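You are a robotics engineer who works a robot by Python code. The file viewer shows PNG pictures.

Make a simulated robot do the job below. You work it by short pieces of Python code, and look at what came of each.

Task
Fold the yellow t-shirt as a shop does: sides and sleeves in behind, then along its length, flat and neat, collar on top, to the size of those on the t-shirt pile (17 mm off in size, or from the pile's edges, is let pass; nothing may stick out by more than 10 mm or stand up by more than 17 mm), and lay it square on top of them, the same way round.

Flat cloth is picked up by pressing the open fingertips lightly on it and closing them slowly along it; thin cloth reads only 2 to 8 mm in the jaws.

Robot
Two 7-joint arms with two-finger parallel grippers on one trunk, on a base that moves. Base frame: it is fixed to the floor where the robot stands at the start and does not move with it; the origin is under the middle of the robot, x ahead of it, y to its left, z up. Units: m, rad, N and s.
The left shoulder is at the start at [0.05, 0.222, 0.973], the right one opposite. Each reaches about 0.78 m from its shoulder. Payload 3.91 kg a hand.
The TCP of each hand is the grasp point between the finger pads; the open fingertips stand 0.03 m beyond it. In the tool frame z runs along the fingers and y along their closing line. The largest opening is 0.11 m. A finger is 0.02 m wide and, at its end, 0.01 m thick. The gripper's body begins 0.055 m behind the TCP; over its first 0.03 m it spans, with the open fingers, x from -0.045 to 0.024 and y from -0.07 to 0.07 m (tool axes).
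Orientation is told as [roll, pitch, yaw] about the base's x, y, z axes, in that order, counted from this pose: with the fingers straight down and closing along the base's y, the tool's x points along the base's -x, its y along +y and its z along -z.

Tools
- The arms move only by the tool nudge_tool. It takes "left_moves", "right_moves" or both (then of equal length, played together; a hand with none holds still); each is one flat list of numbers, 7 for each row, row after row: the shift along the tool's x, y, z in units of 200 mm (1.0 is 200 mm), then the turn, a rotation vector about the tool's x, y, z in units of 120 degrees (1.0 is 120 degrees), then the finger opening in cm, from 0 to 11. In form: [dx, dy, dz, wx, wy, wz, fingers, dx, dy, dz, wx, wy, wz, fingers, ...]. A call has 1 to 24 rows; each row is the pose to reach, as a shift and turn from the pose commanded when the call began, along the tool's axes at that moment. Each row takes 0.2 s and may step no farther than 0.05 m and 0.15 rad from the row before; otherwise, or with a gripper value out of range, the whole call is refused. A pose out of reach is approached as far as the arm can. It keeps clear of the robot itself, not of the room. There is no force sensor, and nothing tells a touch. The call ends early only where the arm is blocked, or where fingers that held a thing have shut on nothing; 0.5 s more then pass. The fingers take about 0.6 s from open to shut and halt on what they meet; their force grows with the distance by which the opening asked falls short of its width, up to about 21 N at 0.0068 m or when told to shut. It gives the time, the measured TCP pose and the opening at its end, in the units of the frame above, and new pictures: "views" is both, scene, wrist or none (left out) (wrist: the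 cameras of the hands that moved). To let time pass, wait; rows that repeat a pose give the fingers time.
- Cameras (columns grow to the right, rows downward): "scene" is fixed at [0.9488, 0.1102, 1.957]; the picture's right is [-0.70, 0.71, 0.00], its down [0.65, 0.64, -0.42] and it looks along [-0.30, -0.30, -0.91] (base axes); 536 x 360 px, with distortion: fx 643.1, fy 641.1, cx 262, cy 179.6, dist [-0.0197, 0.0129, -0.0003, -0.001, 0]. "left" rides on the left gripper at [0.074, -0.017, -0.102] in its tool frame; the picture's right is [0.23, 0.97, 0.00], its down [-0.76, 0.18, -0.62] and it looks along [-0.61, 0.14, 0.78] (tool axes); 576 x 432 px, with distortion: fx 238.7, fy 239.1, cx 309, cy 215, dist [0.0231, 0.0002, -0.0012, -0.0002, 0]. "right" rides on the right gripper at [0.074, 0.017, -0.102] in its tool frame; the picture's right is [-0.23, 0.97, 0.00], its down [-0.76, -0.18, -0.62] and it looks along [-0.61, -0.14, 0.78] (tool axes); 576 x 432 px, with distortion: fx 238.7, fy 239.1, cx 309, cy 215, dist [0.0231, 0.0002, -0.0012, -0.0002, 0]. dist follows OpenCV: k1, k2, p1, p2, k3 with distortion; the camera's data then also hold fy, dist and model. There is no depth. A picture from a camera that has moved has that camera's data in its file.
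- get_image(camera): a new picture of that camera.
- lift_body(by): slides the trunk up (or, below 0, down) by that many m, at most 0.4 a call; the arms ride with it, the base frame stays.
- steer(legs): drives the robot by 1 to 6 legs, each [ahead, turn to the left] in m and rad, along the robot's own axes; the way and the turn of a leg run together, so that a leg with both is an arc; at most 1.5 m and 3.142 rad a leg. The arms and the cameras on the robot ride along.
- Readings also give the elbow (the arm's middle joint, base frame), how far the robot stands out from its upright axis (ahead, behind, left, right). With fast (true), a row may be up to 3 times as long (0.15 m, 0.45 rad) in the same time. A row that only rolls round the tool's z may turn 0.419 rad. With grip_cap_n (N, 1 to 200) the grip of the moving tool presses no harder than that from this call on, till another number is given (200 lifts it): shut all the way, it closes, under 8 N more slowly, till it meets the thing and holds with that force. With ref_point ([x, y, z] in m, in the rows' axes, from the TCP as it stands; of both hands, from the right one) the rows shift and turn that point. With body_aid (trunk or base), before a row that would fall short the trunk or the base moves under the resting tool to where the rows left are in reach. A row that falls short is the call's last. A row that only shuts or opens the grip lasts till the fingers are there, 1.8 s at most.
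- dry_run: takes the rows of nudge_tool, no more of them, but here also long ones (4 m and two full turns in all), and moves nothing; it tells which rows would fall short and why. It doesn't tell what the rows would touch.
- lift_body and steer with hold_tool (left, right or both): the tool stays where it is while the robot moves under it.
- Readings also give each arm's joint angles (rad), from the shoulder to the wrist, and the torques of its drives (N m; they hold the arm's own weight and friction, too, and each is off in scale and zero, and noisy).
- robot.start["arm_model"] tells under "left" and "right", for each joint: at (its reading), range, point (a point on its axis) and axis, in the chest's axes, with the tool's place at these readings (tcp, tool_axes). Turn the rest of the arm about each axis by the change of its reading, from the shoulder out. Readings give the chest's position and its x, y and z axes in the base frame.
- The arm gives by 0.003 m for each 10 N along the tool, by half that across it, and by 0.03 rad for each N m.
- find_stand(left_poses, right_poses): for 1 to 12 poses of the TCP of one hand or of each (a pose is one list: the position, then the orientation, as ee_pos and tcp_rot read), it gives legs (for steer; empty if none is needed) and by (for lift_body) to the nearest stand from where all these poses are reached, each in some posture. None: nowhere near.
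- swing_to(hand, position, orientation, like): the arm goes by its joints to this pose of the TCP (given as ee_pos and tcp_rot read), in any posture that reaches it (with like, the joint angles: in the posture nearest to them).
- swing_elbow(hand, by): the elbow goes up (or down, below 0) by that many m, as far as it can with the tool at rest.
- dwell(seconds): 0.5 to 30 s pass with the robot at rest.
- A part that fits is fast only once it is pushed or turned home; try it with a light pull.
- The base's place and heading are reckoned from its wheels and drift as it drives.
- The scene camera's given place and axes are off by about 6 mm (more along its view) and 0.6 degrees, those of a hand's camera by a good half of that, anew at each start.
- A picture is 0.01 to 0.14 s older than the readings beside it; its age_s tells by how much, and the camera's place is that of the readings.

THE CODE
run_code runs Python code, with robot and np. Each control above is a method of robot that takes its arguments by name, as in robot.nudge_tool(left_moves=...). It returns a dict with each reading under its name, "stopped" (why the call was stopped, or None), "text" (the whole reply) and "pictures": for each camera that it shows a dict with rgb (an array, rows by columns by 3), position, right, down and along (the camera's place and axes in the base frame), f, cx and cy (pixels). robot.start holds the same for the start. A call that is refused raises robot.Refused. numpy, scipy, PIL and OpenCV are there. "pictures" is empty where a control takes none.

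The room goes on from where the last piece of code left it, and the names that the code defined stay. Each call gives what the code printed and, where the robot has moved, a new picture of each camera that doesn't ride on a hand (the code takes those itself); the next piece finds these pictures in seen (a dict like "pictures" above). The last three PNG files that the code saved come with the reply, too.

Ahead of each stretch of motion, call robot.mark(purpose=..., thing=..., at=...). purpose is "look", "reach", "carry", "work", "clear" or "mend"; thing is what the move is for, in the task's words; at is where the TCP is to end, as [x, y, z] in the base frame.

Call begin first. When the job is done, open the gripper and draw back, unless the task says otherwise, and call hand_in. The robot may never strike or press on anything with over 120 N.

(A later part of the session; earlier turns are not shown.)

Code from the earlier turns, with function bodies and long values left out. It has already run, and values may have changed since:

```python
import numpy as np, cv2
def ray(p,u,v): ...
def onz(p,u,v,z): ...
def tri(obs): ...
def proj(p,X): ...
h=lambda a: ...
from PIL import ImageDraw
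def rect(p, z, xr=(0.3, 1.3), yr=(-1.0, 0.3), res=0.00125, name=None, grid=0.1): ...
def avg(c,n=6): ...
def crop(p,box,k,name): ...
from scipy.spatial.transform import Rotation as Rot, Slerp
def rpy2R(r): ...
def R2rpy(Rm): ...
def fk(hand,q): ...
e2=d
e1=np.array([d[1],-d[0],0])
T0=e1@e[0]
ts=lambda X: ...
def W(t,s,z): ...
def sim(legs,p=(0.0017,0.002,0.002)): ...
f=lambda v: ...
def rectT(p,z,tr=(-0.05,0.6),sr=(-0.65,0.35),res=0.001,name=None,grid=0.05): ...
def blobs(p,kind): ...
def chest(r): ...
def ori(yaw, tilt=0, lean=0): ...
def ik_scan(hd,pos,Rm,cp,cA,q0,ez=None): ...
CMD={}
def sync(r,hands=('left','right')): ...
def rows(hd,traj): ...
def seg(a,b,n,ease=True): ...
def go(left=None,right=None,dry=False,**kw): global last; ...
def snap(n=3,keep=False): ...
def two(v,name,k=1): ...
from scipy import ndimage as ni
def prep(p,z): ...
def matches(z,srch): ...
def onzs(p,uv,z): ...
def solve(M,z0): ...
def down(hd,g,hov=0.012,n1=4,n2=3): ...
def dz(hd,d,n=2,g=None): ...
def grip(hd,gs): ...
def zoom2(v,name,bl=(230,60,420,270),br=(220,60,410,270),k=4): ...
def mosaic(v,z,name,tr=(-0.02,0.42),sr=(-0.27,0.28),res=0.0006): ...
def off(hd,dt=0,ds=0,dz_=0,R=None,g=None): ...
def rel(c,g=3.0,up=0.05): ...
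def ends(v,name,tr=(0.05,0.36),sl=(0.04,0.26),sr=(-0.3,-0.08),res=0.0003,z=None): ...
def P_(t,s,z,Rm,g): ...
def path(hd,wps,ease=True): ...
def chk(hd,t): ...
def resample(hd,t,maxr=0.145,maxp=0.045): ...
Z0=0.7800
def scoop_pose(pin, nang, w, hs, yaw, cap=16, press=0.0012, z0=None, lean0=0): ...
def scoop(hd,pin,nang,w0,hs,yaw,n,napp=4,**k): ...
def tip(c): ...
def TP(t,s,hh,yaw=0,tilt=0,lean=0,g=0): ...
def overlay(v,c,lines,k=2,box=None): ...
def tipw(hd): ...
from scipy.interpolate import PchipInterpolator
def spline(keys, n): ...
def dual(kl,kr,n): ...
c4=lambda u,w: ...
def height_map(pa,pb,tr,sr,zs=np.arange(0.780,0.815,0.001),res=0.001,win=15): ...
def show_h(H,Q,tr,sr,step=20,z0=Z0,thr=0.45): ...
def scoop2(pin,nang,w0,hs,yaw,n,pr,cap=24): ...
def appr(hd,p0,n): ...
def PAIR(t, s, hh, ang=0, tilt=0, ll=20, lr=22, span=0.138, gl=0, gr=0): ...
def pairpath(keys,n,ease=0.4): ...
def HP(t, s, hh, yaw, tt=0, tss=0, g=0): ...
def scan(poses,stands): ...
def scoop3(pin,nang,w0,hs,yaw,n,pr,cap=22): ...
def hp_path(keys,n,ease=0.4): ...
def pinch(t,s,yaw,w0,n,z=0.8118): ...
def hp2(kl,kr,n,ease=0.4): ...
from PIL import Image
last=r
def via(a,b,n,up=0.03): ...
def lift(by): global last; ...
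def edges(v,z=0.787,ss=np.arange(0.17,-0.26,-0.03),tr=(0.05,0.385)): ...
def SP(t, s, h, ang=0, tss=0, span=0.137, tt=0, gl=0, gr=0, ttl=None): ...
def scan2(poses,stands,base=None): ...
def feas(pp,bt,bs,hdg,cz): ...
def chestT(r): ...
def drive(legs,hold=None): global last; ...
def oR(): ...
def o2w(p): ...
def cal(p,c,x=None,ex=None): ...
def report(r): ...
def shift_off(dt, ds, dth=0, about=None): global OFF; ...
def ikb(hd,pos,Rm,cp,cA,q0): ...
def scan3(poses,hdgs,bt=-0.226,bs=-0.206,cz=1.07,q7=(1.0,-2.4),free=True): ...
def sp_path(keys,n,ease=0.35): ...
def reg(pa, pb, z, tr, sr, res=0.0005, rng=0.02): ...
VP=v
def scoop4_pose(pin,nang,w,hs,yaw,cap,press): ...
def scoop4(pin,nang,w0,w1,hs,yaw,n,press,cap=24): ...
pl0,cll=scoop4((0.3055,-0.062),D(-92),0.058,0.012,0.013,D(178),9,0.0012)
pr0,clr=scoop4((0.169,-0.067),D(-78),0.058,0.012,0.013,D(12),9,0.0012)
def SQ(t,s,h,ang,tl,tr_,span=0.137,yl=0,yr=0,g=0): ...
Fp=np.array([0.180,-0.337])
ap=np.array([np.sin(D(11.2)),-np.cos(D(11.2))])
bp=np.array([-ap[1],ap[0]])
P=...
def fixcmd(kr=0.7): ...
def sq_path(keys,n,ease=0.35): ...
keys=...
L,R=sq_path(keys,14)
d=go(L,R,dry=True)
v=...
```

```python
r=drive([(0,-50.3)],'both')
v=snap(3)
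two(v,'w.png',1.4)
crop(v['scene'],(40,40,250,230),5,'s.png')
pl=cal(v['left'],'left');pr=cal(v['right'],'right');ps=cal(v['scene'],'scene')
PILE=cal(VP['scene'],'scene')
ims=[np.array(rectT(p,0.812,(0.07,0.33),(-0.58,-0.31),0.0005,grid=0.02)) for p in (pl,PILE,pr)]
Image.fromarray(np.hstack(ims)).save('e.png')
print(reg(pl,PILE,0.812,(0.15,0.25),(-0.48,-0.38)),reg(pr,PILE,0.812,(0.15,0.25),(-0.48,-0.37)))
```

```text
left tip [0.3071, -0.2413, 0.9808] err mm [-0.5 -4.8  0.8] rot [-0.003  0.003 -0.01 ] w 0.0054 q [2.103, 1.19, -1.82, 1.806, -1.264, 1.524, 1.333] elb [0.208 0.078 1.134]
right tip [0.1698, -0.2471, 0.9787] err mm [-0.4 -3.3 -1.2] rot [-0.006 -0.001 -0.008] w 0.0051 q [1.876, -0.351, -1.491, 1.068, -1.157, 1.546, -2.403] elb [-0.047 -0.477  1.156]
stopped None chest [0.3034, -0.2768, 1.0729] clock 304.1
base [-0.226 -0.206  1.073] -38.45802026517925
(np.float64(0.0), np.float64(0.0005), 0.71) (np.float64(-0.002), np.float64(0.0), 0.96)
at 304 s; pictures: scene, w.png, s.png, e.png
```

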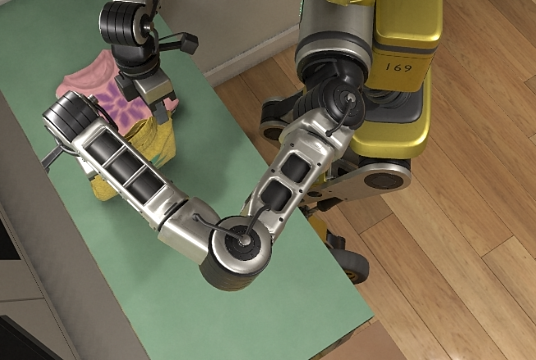

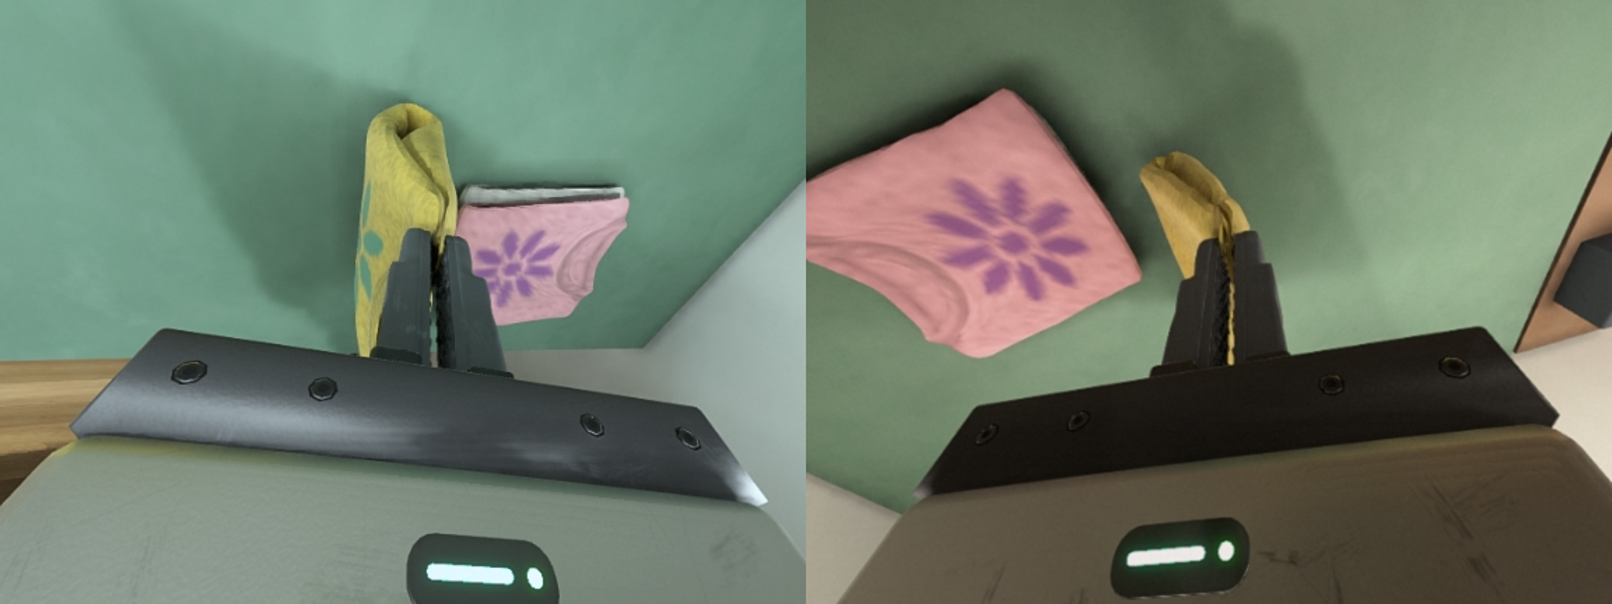

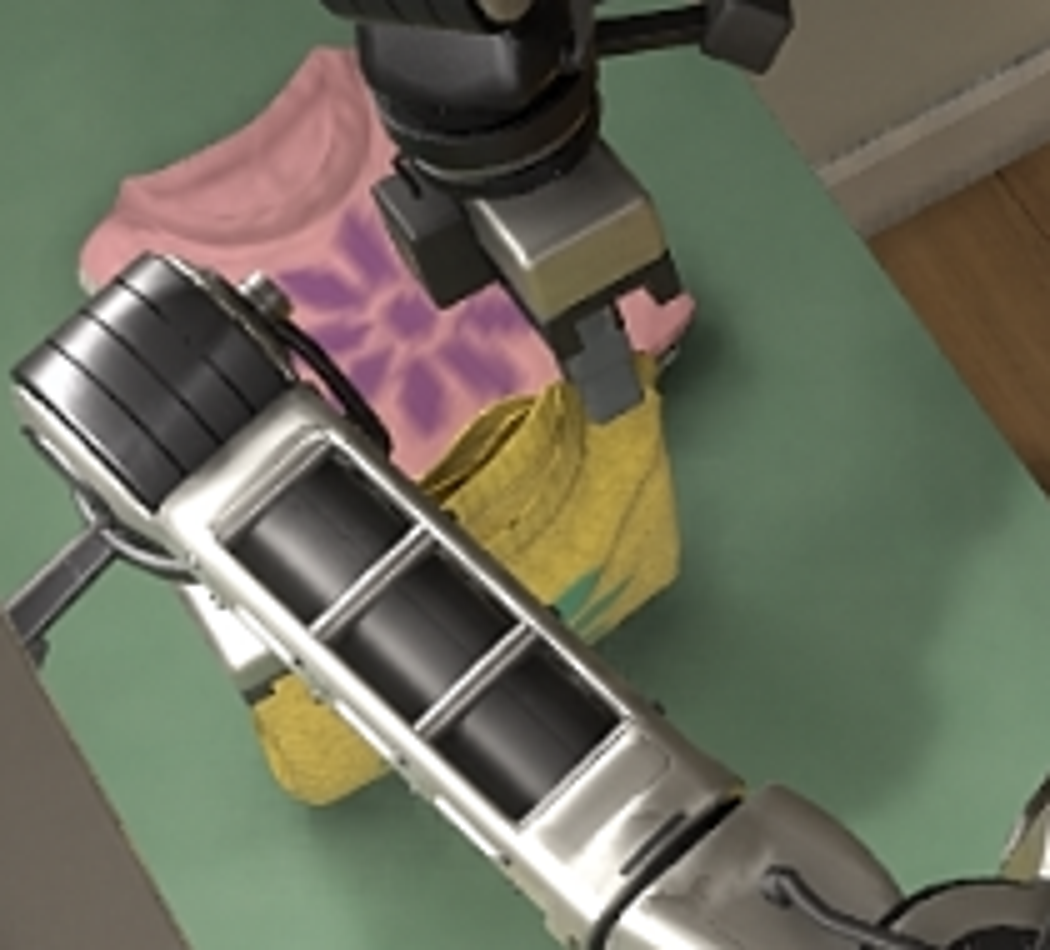

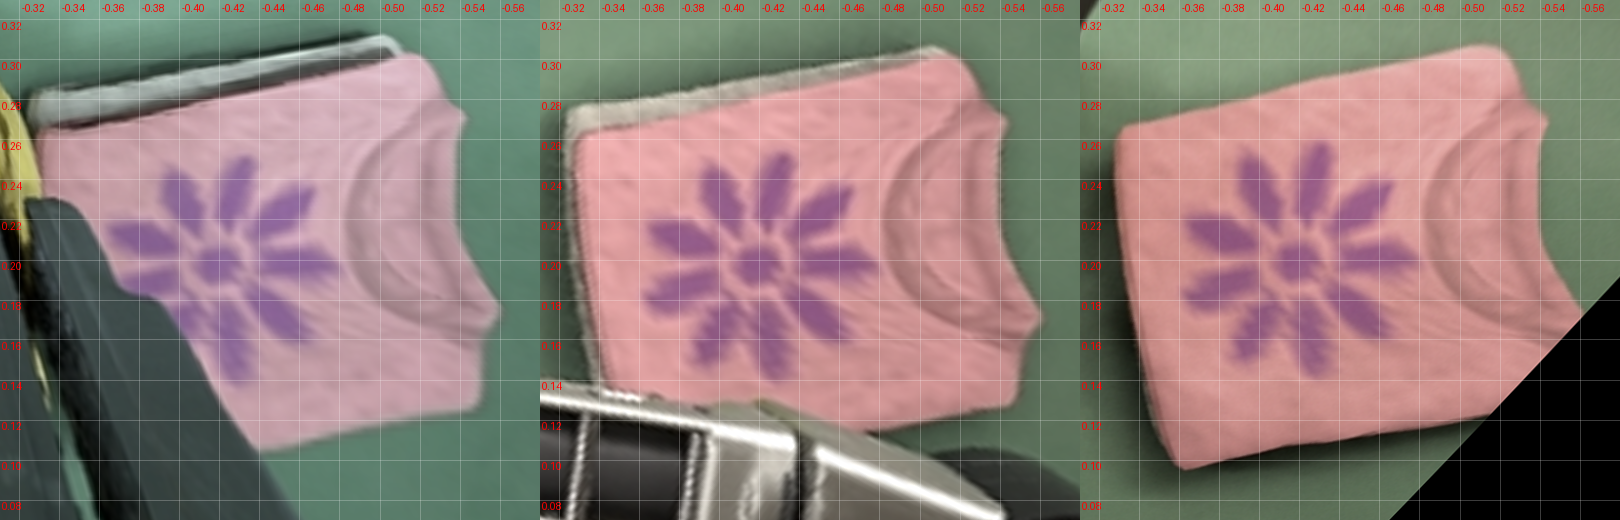

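```python
fixcmd()
def K(x,h,tl,tr_,yl,yr,y=0.001,ang=11.2,span=0.1375):
    p=Fp+x*ap+y*bp;return (p[0],p[1],h,ang,tl,tr_,span,yl,yr)
print(ap,bp)
keys=[(0.2385,-0.2442,0.2,2.6,-14,12,0.1375,0,0),(0.222,-0.268,0.226,5.5,-8,9,0.1375,0,-1),(0.195,-0.3,0.236,9,-1,6,0.1375,0.5,-2),K(-0.012,0.232,4,4,1,-3)]
L,R=sq_path(keys,9)
print(chk('left',L),chk('right',R))
d=go(L,R,dry=True)
if 'every row' in d['text']:
    r=go(L,R)
    v=snap(3)
    two(v,'w.png',1.4)
    crop(v['scene'],(30,20,240,210),5,'s.png')
```

```text
[ 0.194 -0.981] [0.981 0.194]
[0.015 0.048] [0.016 0.024]
every row is in reach
left tip [0.2458, -0.3119, 1.0126] err mm [-0.1 -0.1  0.6] rot [-0.005  0.006 -0.002] w 0.0053 q [2.128, 0.742, -1.815, 1.642, -1.141, 1.747, 1.759] elb [ 0.224 -0.042  1.192]
right tip [0.1105, -0.338, 1.0108] err mm [-0.6  0.7 -1.2] rot [-0.005  0.002 -0.005] w 0.0051 q [1.944, -0.054, -1.456, 1.424, -1.159, 1.672, -2.421] elb [-0.088 -0.554  1.183]
stopped None chest [0.3034, -0.2768, 1.0729] clock 306.7
at 307 s; pictures: scene, w.png, s.png
```

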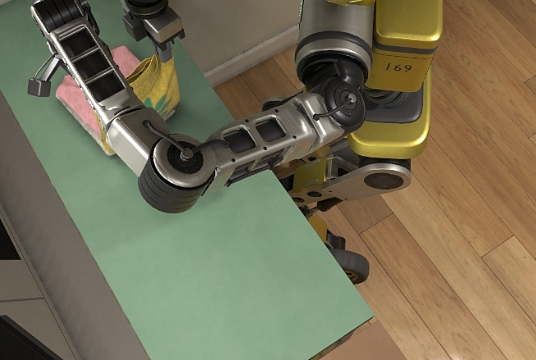

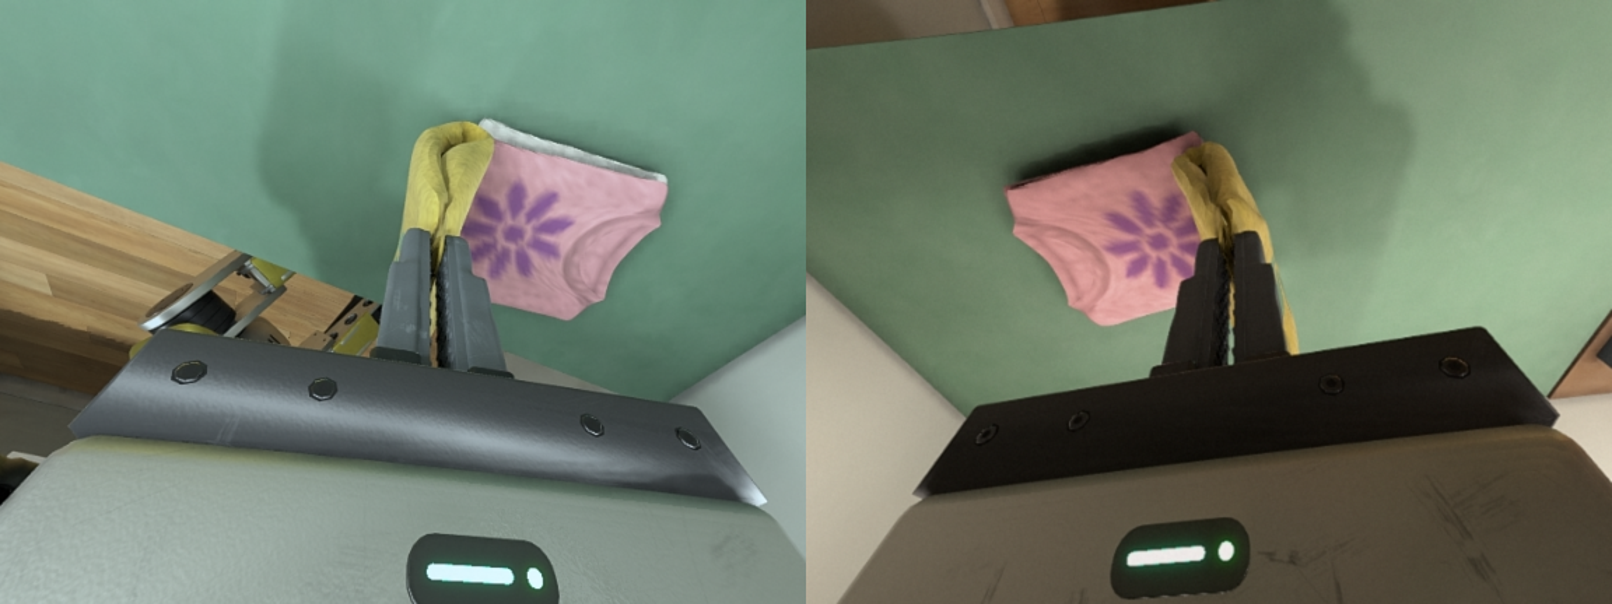

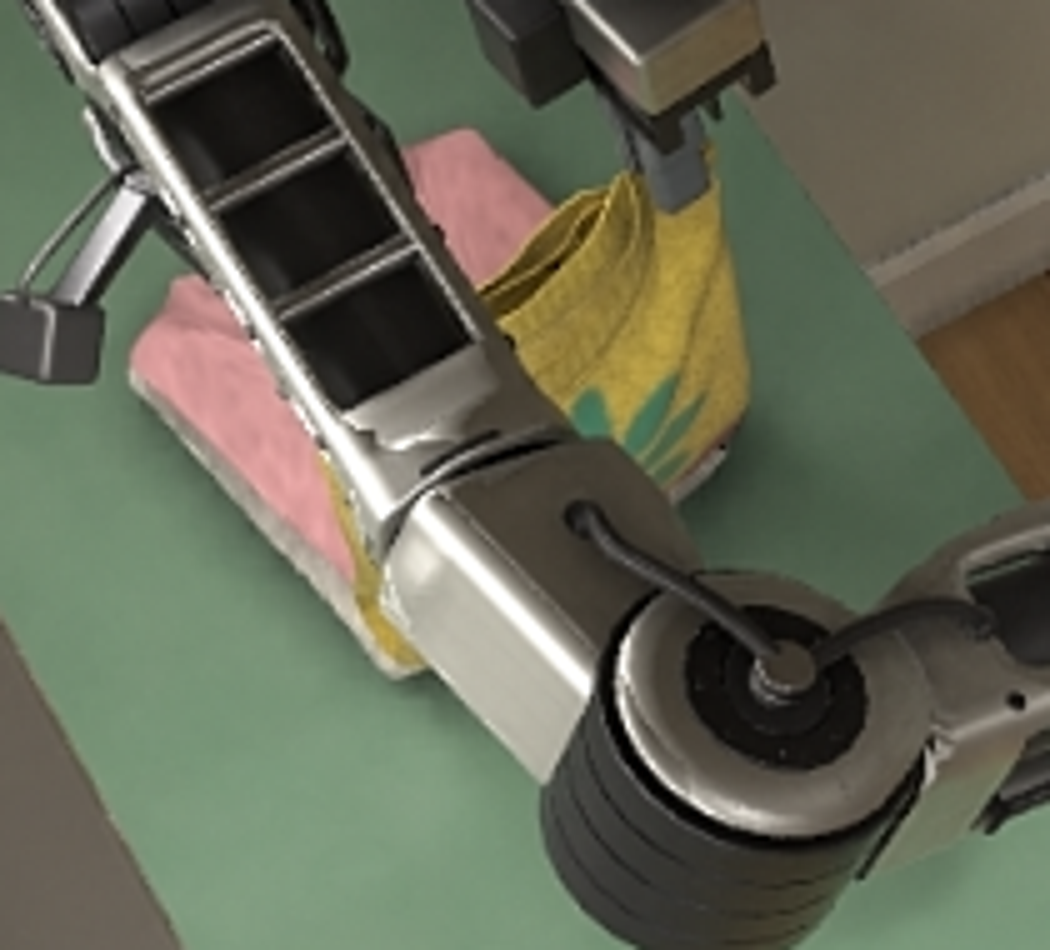

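```python
pl=cal(v['left'],'left');pr=cal(v['right'],'right');ps=cal(v['scene'],'scene')
def pxy(X):
    d=X-W(Fp[0],Fp[1],X[2]);q=np.array([d@e1,d@e2]);return np.round([q@ap,q@bp,X[2]-Z0],4).tolist()
def PW(x,y,h):
    p=Fp+x*ap+y*bp;return W(p[0],p[1],Z0+h)
for h in (0.05,0.065,0.08):
    print(h,'L',pxy(onz(pl,455/1.4,121/1.4,Z0+h)),pxy(onz(pl,413/1.4,145/1.4,Z0+h)),pxy(onz(pl,494/1.4,145/1.4,Z0+h)),'R',pxy(onz(pr,404/1.4,143/1.4,Z0+h)),pxy(onz(pr,367/1.4,163/1.4,Z0+h)),'S',pxy(onz(ps,30+400/5,20+668/5,Z0+h)),pxy(onz(ps,30+748/5,20+405/5,Z0+h)))
for c in ((0.2626,-0.3285),(0.096,-0.3587),(0.129,-0.546),(0.303,-0.515),(0.170,-0.562),(0.268,-0.543),(0.278,-0.327)):print(c,pxy(W(c[0],c[1],0.81)))
def rectP(p,h,xr=(-0.04,0.25),yr=(-0.12,0.12),res=0.0004,grid=0.02):
    xs=np.arange(xr[0],xr[1],res);ys=np.arange(yr[1],yr[0],-res);Y,X=np.meshgrid(ys,xs,indexing='ij')
    tp=Fp[None]+X.reshape(-1,1)*ap+Y.reshape(-1,1)*bp
    pts=np.outer(tp[:,0]+T0,e1)+np.outer(tp[:,1],e2);pts[:,2]=Z0+h
    uv=proj(p,pts);uv[(pts-p['position'])@p['along']<0.02]=-100;uv=uv.reshape(X.shape+(2,)).astype(np.float32)
    im=Image.fromarray(cv2.remap(p['rgb'],uv[...,0],uv[...,1],cv2.INTER_CUBIC));d=ImageDraw.Draw(im,'RGBA')
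    if grid:
        for y in np.arange(np.ceil(yr[0]/grid)*grid,yr[1],grid):
            r=(yr[1]-y)/res;d.line([0,r,im.width,r],fill=(255,255,255,50));d.text((2,r),f'{y*1000:.0f}',fill=(255,0,0))
        for x in np.arange(np.ceil(xr[0]/grid)*grid,xr[1],grid):
            c=(x-xr[0])/res;d.line([c,0,c,im.height],fill=(255,255,255,50));d.text((c+2,2),f'{x*1000:.0f}',fill=(255,0,0))
        o=[(0.007,0.0825),(0,0.04),(0,-0.04),(0.005,-0.0865),(0.195,-0.0905),(0.219,-0.0535),(0.219,0.046),(0.198,0.086),(0.007,0.0825)]
        d.line([((x-xr[0])/res,(yr[1]-y)/res) for x,y in o],fill=(0,0,255,200),width=1)
    return im
Image.fromarray(np.hstack([np.array(rectP(PILE,0.03)),np.array(rectP(pl,0.03))])).save('e.png')
```

```text
0.05 L [-0.0089, 0.0923, 0.05] [-0.0391, 0.0654, 0.05] [0.0287, 0.0832, 0.05] R [-0.0052, -0.0766, 0.05] [0.0317, -0.0709, 0.05] S [-0.0032, 0.0936, 0.05] [-0.005, -0.0834, 0.05]
0.065 L [-0.0096, 0.0948, 0.065] [-0.0383, 0.0692, 0.065] [0.0263, 0.0861, 0.065] R [-0.0063, -0.0797, 0.065] [0.0288, -0.0743, 0.065] S [-0.0114, 0.0957, 0.065] [-0.0132, -0.0789, 0.065]
0.08 L [-0.0102, 0.0973, 0.08] [-0.0375, 0.073, 0.08] [0.0238, 0.0891, 0.08] R [-0.0074, -0.0828, 0.08] [0.0259, -0.0776, 0.08] S [-0.0195, 0.0979, 0.08] [-0.0213, -0.0744, 0.08]
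(0.2626, -0.3285) [0.0077, 0.0827, 0.03]
(0.096, -0.3587) [0.005, -0.0866, 0.03]
(0.129, -0.546) [0.1951, -0.0906, 0.03]
(0.303, -0.515) [0.1985, 0.0861, 0.03]
(0.17, -0.562) [0.2188, -0.0535, 0.03]
(0.268, -0.543) [0.2192, 0.0463, 0.03]
(0.278, -0.327) [0.0092, 0.0981, 0.03]
at 307 s; pictures: e.png
```

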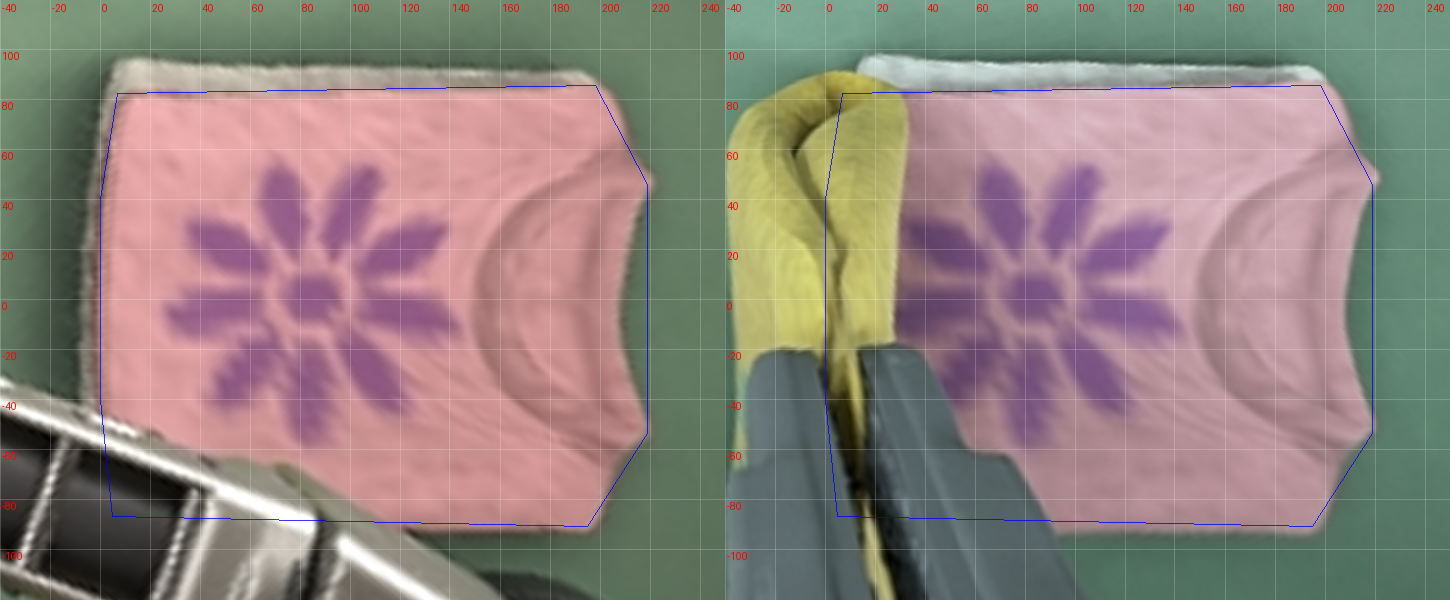

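```python
keys=[K(-0.012,0.232,4,4,1,-3),K(-0.009,0.213,5,5,1,-3,-0.005),K(0.028,0.197,8,8,1.5,-4,-0.005),K(0.068,0.171,10,10,2,-6,-0.004),K(0.108,0.135,10,10,2.5,-8,-0.003)]
L,R=sq_path(keys,12)
keys2=[K(0.108,0.135,10,10,2.5,-8,-0.003),K(0.143,0.096,9,9,3,-9,-0.002),K(0.163,0.065,7,7,3,-10,-0.001),K(0.174,0.05,6,6,3,-10,-0.001)]
L2,R2=sq_path(keys2,8)
print(chk('left',L),chk('right',R))
d=go(L+L2,R+R2,dry=True)
if 'every row' in d['text']:
    r=go(L,R)
    v=snap(3)
    two(v,'w.png',1.4)
    crop(v['scene'],(20,0,230,190),5,'s.png')
    pl=cal(v['left'],'left');pr=cal(v['right'],'right');ps=cal(v['scene'],'scene')
    Image.fromarray(np.hstack([np.array(rectP(pl,0.042)),np.array(rectP(pr,0.042))])).save('e.png')
```

```text
[0.017 0.021] [0.017 0.022]
every row is in reach
left tip [0.2646, -0.4304, 0.9163] err mm [-0.8  0.1  1.4] rot [-0.003  0.006 -0.004] w 0.0053 q [1.861, 0.29, -1.899, 1.105, -1.199, 1.658, 1.66] elb [ 0.213 -0.185  1.15 ]
right tip [0.1299, -0.4568, 0.9152] err mm [-0.8  0.4  0.3] rot [-0.005 -0.004  0.   ] w 0.0051 q [1.717, 0.201, -1.576, 1.408, -1.276, 1.555, -2.656] elb [-0.121 -0.624  1.116]
stopped None chest [0.3034, -0.2769, 1.0731] clock 310.6
at 311 s; pictures: scene, w.png, s.png, e.png
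```

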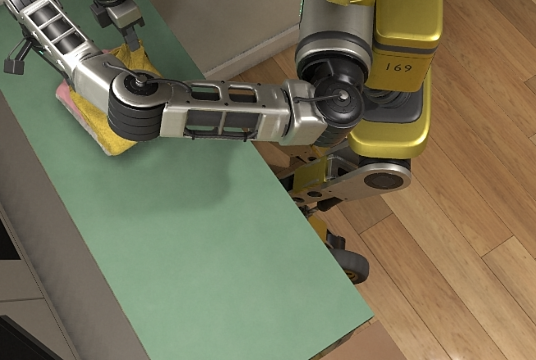

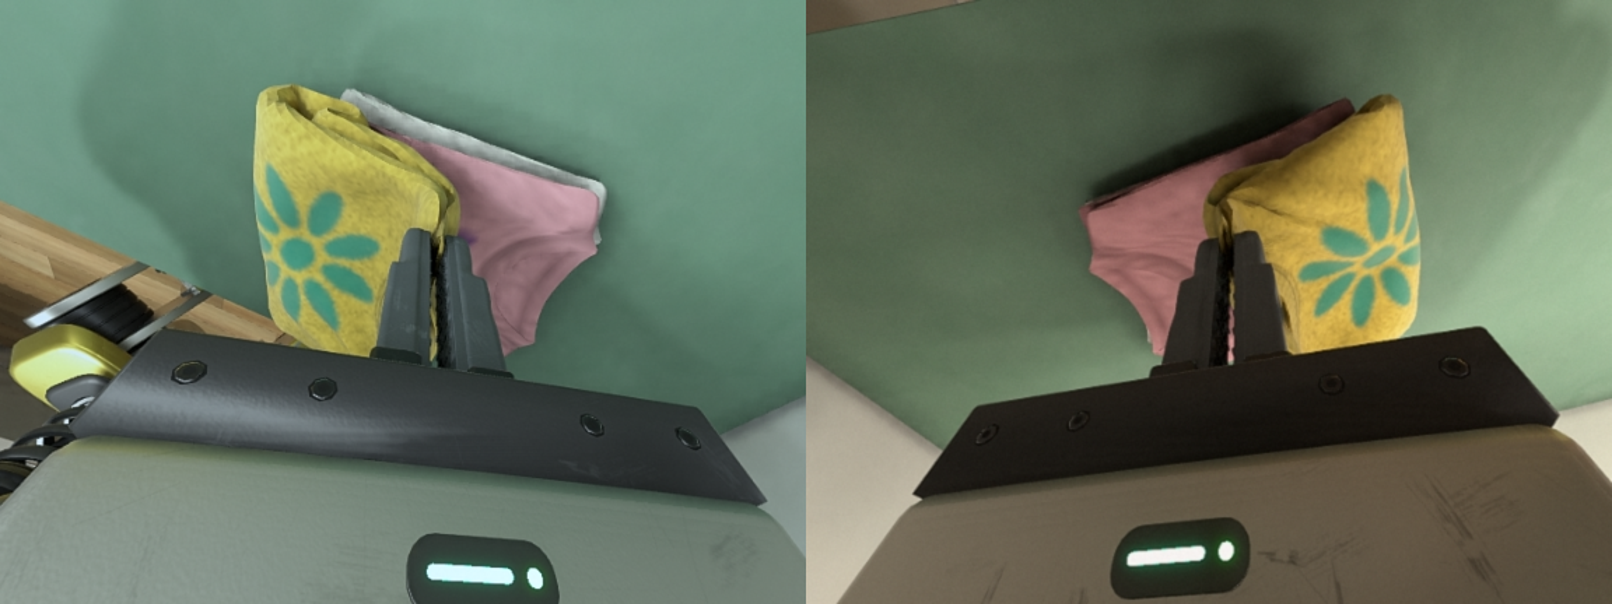

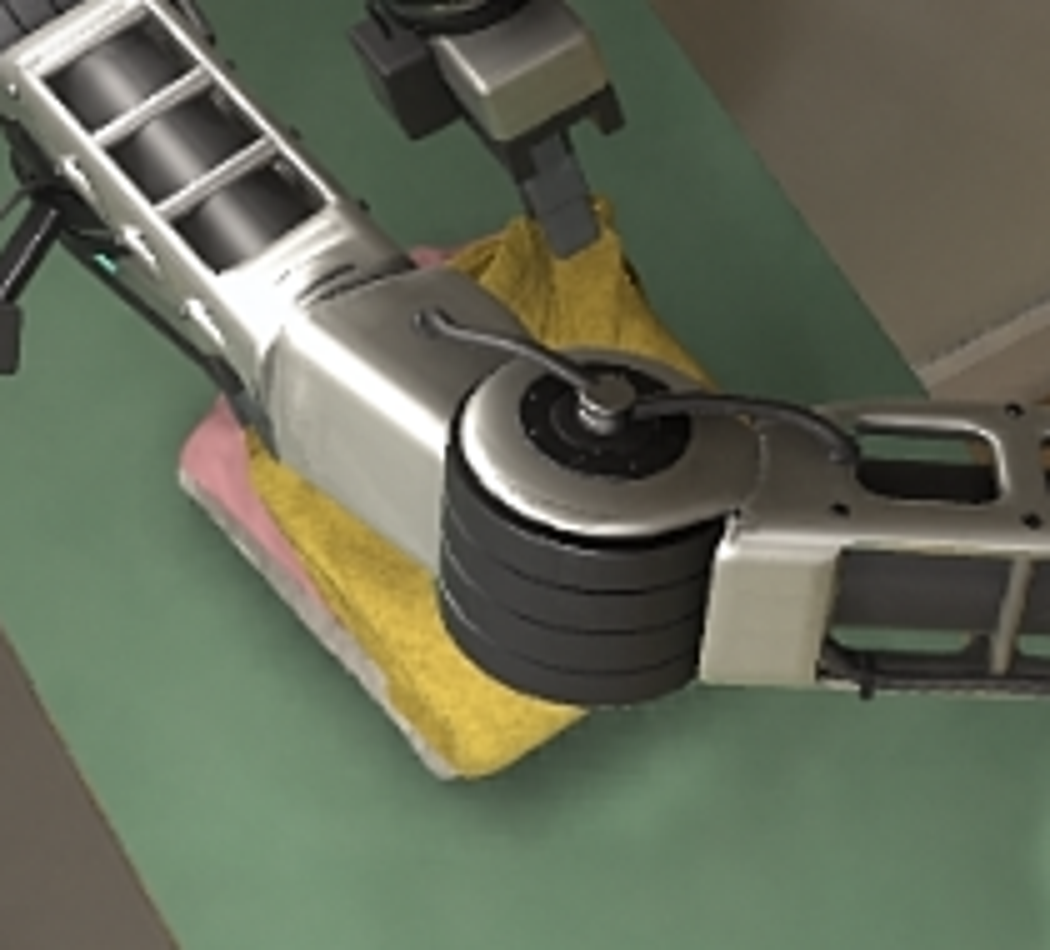

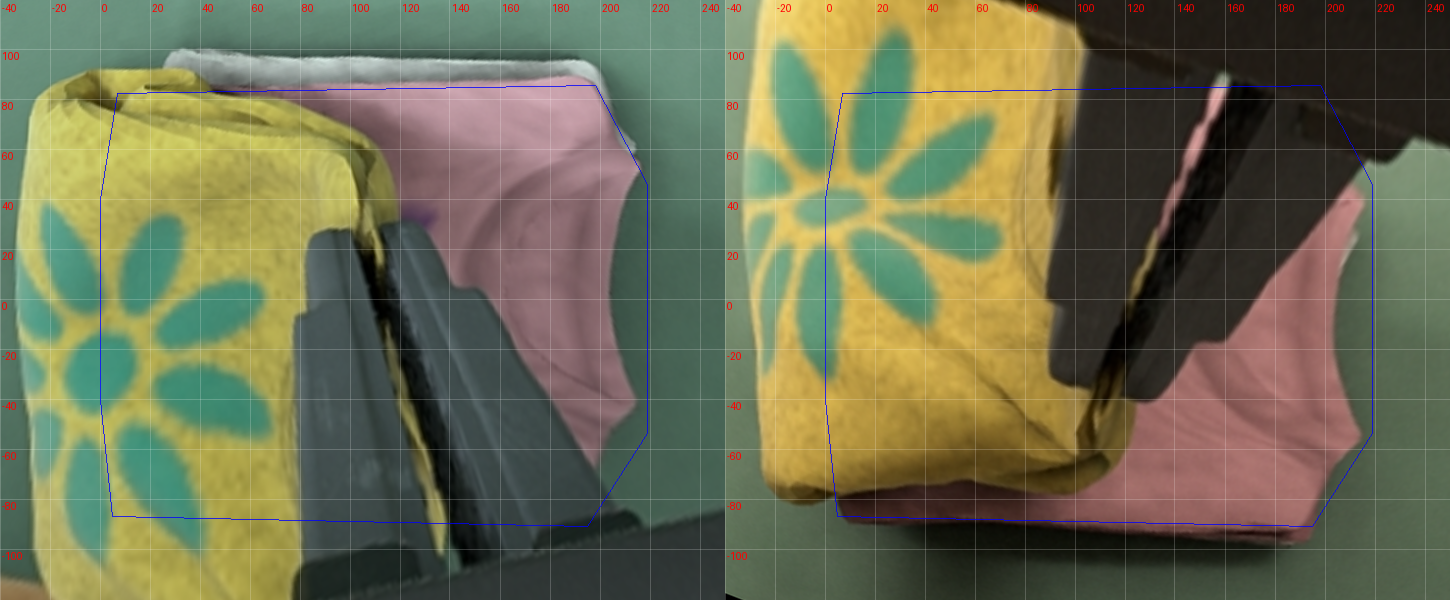

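```python
X,e=tri([(pl,264/1.4,92/1.4),(ps,20+487/5,768/5)]);print(pxy(X),e)
L2,R2=sq_path([K(0.108,0.135,10,10,2.5,-8,-0.003),K(0.143,0.098,9,9,3,-9,-0.002),K(0.165,0.068,7,7,3,-10,-0.001)],6)
r=go(L2,R2)
v=snap(3)
two(v,'w.png',1.4)
pl=cal(v['left'],'left');pr=cal(v['right'],'right');ps=cal(v['scene'],'scene')
Image.fromarray(np.hstack([np.array(rectP(pl,0.045)),np.array(rectP(pr,0.045))])).save('e.png')
crop(v['scene'],(20,0,230,190),5,'s.png')
```

```text
[-0.0155, 0.0844, 0.054] [0.0008, 0.0008]
left tip [0.2774, -0.486, 0.85] err mm [-1.2  0.   2. ] rot [-0.003  0.001 -0.003] w 0.0053 q [1.691, 0.093, -1.915, 0.77, -1.253, 1.55, 1.552] elb [ 0.19  -0.241  1.102]
right tip [0.1429, -0.5132, 0.8489] err mm [-0.9 -0.5  0.9] rot [-0.006 -0.003 -0.001] w 0.0051 q [1.614, 0.232, -1.658, 1.307, -1.395, 1.482, -2.77] elb [-0.125 -0.632  1.084]
stopped None chest [0.3033, -0.2768, 1.0732] clock 313.0
at 313 s; pictures: scene, w.png, e.png, s.png
```

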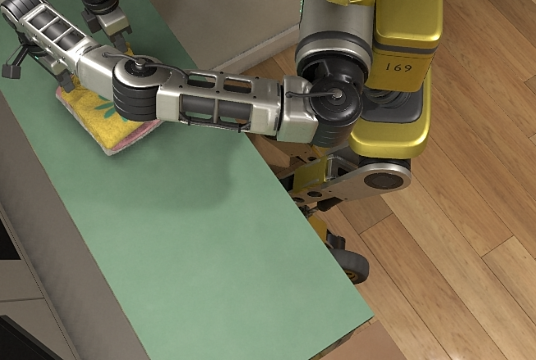

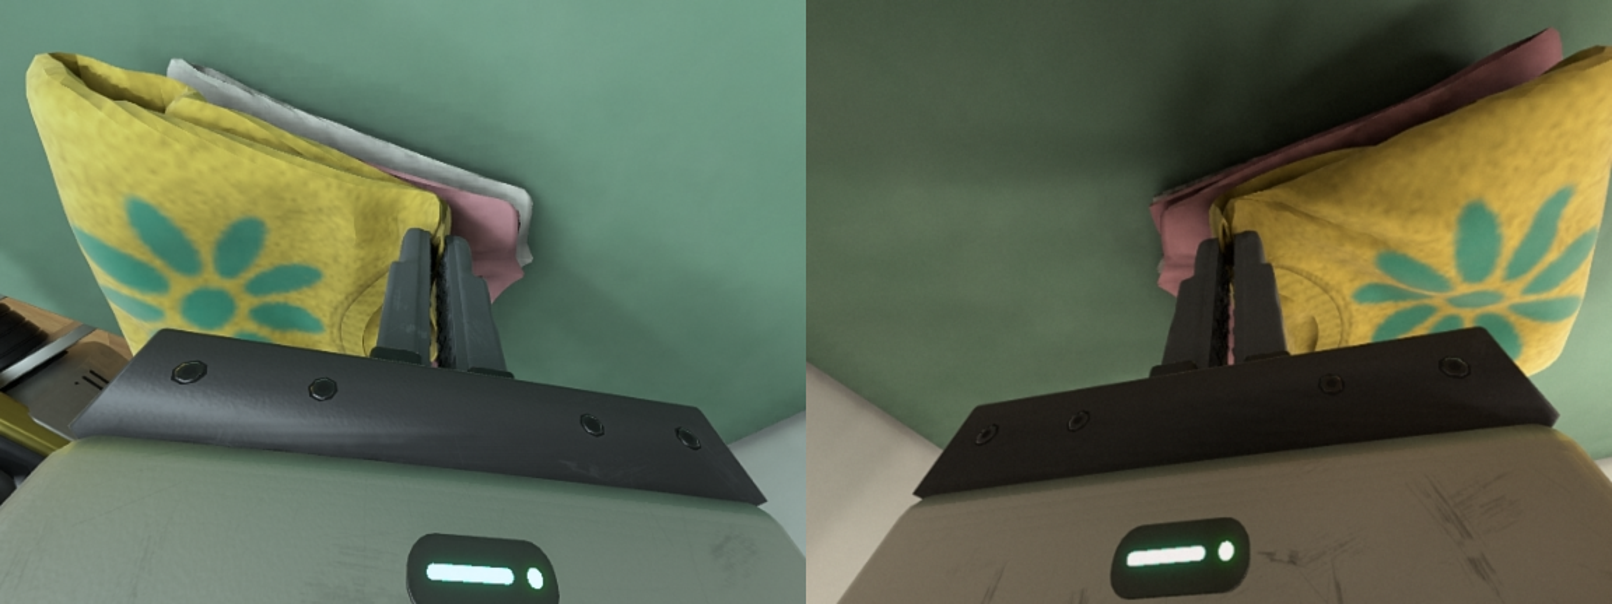

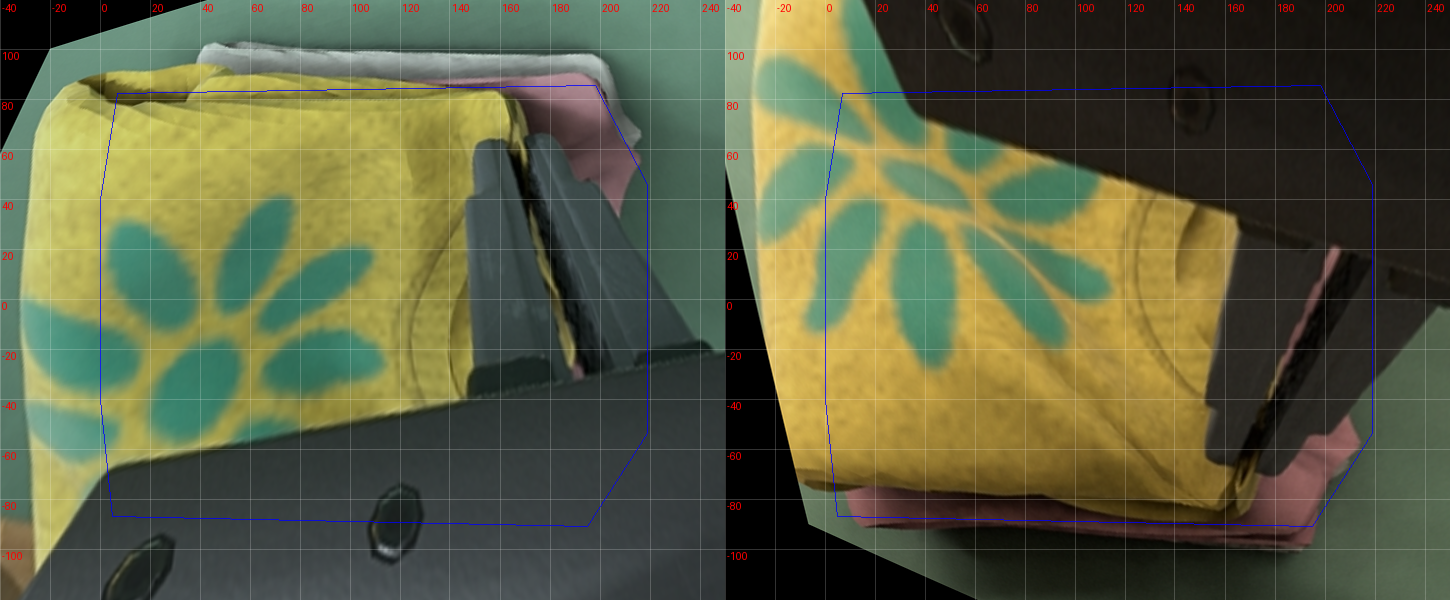

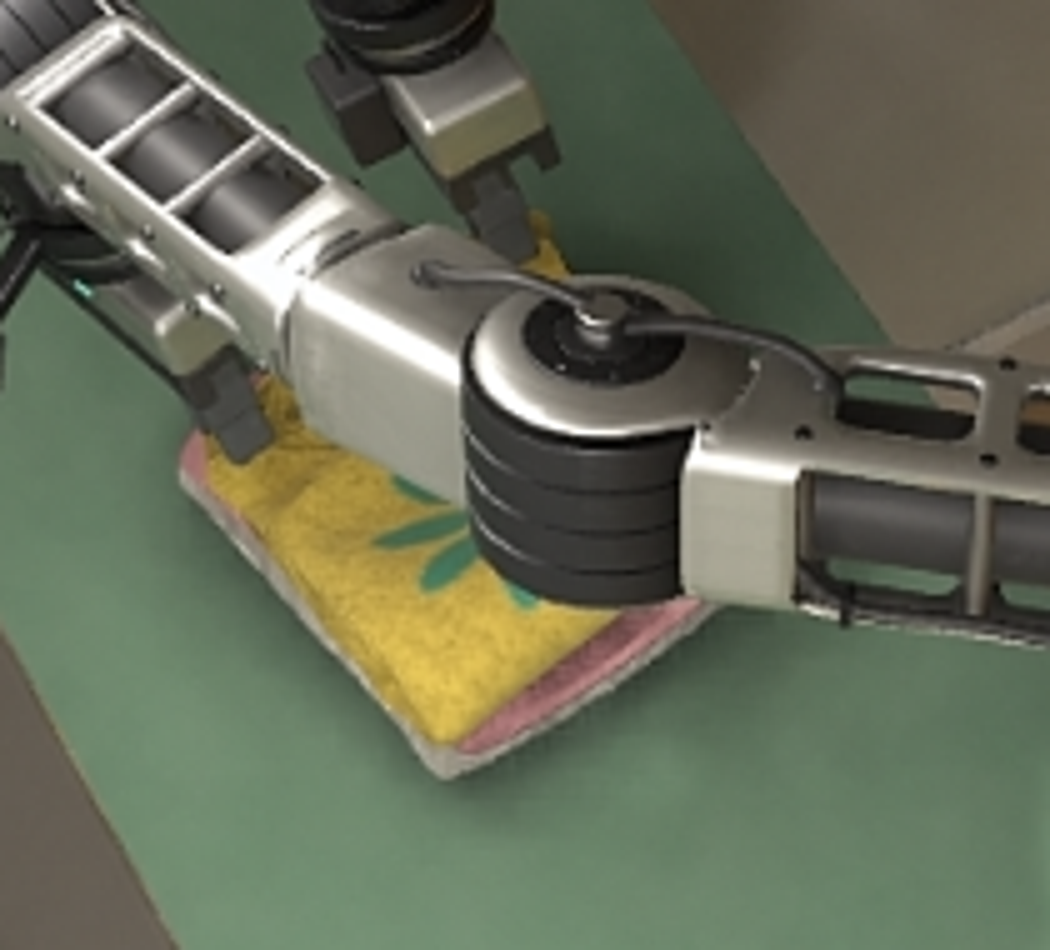

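```python
v=snap(5)
pl=cal(v['left'],'left');pr=cal(v['right'],'right');ps=cal(v['scene'],'scene')
X,e=tri([(pl,38/1.4,58/1.4),(ps,20+446/5,742/5)]);print('far corner',pxy(X),e)
X,e=tri([(pl,208/1.4,307/1.4),(pr,(1473-806)/1.4,299/1.4)]);print('flower',pxy(X),e)
def hmP(pa,pb,xr=(-0.02,0.23),yr=(-0.1,0.1),hs=np.arange(0.025,0.09,0.001),step=16,thr=0.4,win=15):
    sc=[]
    for h in hs:
        ims=[]
        for p in (pa,pb):
            a=np.array(rectP(p,h,xr,yr,0.001,0)).astype(np.float32).sum(2);ims.append(ni.gaussian_filter(a,1.0)-ni.gaussian_filter(a,4))
        f=lambda x:ni.gaussian_filter(x,win/2)
        sc.append(f(ims[0]*ims[1])/np.sqrt(f(ims[0]**2)*f(ims[1]**2)+1e-6))
    sc=np.array(sc);H=hs[sc.argmax(0)];Q=sc.max(0)
    print('y\\x  '+' '.join(f'{(xr[0]+j*.001)*1000:4.0f}' for j in range(step//2,H.shape[1],step)))
    for i in range(step//2,H.shape[0],step):
        print(f'{(yr[1]-i*.001)*1000:4.0f} '+' '.join((f'{H[i,j]*1000:4.0f}' if Q[i,j]>thr else '   .') for j in range(step//2,H.shape[1],step)))
    return H,Q
H,Q=hmP(pl,pr)
Image.fromarray(np.hstack([np.array(rectP(ps,0.058)),np.array(rectP(pl,0.058))])).save('e.png')
crop(v['left'],(0,10,400,260),4,'c.png')
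```

```text
far corner [0.0018, 0.0893, 0.0593] [0.0002, 0.0002]
flower [0.0649, 0.0043, 0.0797] [0.0002, 0.0002]
y\x   -12    4   20   36   52   68   84  100  116  132  148  164  180  196  212  228
  92   28   69   25   25    .    .    .    .    .    .    .   80   80    .    .   82
  76   28   37    .    .   30    .    .    .    .    .    .    .   46   62    .   76
  60    .    .   84    .    .   36   34    .    .    .    .    .    .    .    .    .
  44   55    .   86   87    .    .    .    .    .    .    .   32   33    .    .    .
  28   55   50   50    .    .    .    .    .    .    .    .    .    .    .   89   89
  12   57    .    .   88    .    .    .   61   60   61    .    .    .    .    .    .
  -4   61   64    .   66   69    .    .    .   60   60    .    .    .    .    .    .
 -20   66   68    .    .   88    .    .    .    .    .    .    .    .    .    .    .
 -36   69   72    .   82    .    .    .    .    .    .    .    .    .    .    .   87
 -52    .    .   43    .    .    .    .    .    .    .    .    .    .    .    .    .
 -68    .    .   42    .   33   30   28    .    .    .    .    .    .   70    .    .
 -84    .    .   29    .    .   30    .    .    .    .    .    .   67   69    .    .
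at 313 s; pictures: e.png, c.png
```

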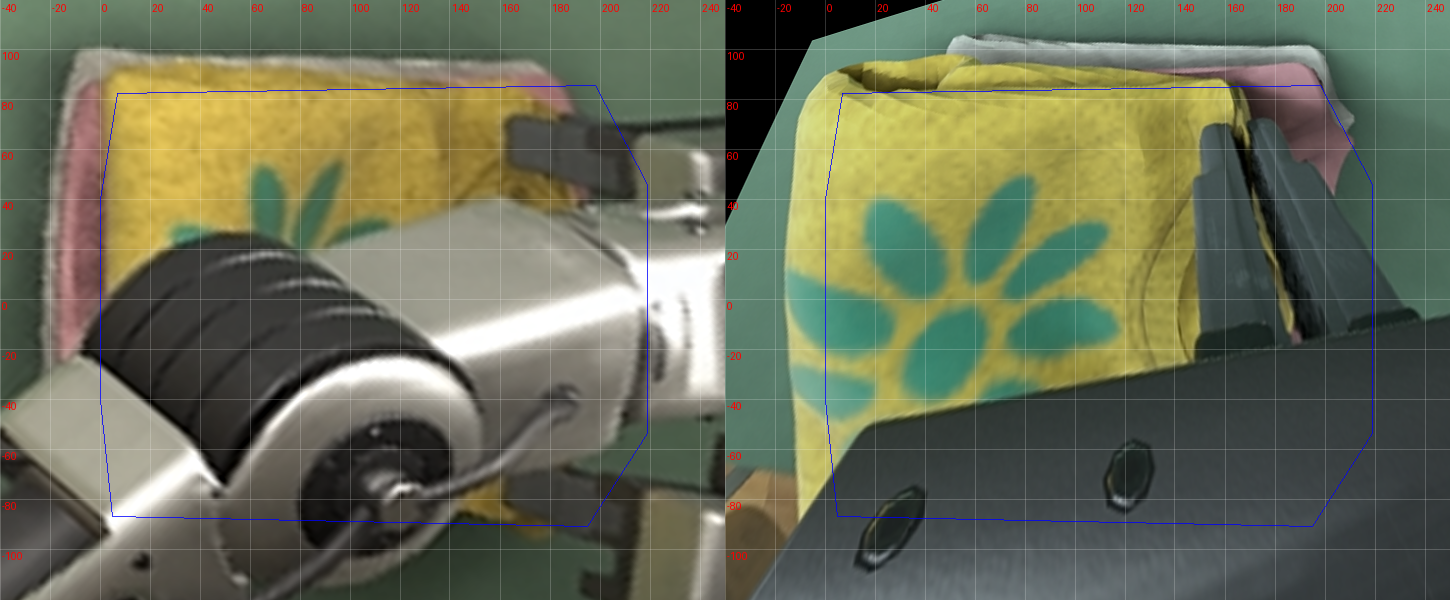

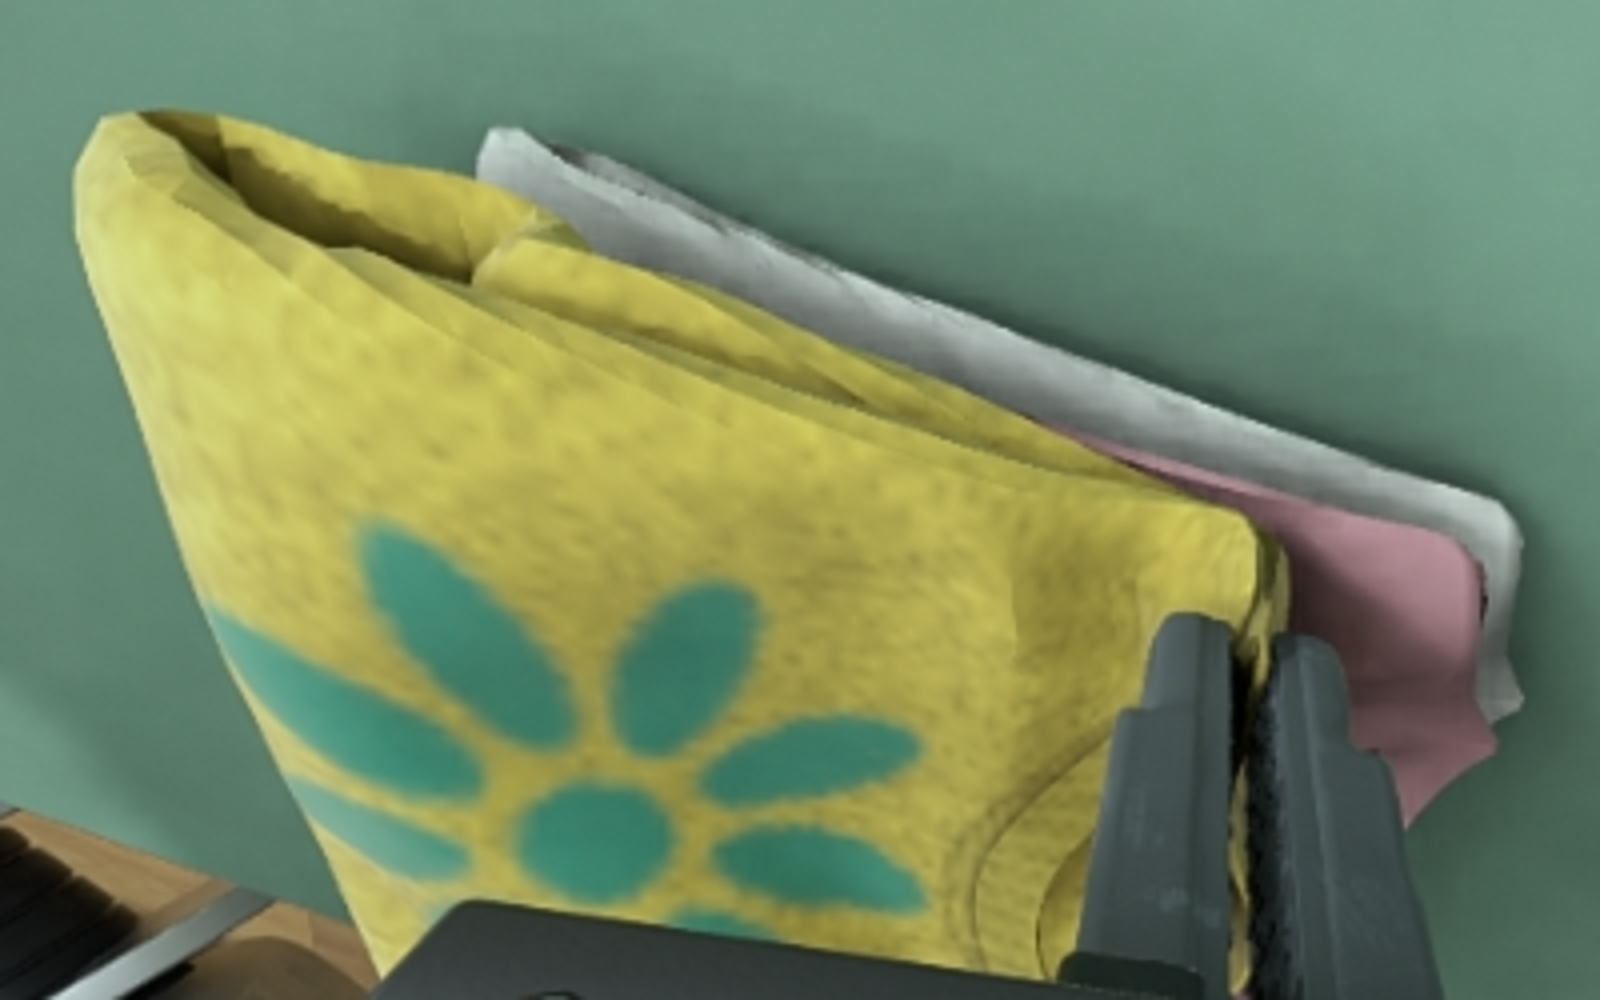

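```python
L2,R2=sq_path([K(0.165,0.068,7,7,3,-10,-0.001),K(0.176,0.059,6,6,3,-10,-0.002),K(0.186,0.052,5,5,3,-10,-0.0025)],5)
d=go(L2,R2,dry=True)
if 'every row' in d['text']:
    r=go(L2,R2)
    v=snap(4)
    two(v,'w.png',1.4)
    pl=cal(v['left'],'left');pr=cal(v['right'],'right');ps=cal(v['scene'],'scene')
    Image.fromarray(np.hstack([np.array(rectP(ps,0.055)),np.array(rectP(pl,0.05))])).save('e.png')
    zoom2(v,'z.png',(200,90,420,270),(210,90,430,270),4)
```

```text
every row is in reach
left tip [0.279, -0.5062, 0.836] err mm [-1.9  0.9  4. ] rot [-0.003  0.002 -0.003] w 0.0058 q [1.642, 0.014, -1.911, 0.63, -1.262, 1.518, 1.497] elb [ 0.175 -0.259  1.088]
right tip [0.1455, -0.5327, 0.8352] err mm [-0.8  0.7  3.2] rot [-0.    -0.006 -0.006] w 0.0058 q [1.597, 0.243, -1.679, 1.276, -1.429, 1.461, -2.808] elb [-0.127 -0.635  1.079]
stopped None chest [0.303, -0.2761, 1.0732] clock 314.7
at 318 s; pictures: scene, w.png, e.png, z.png
```

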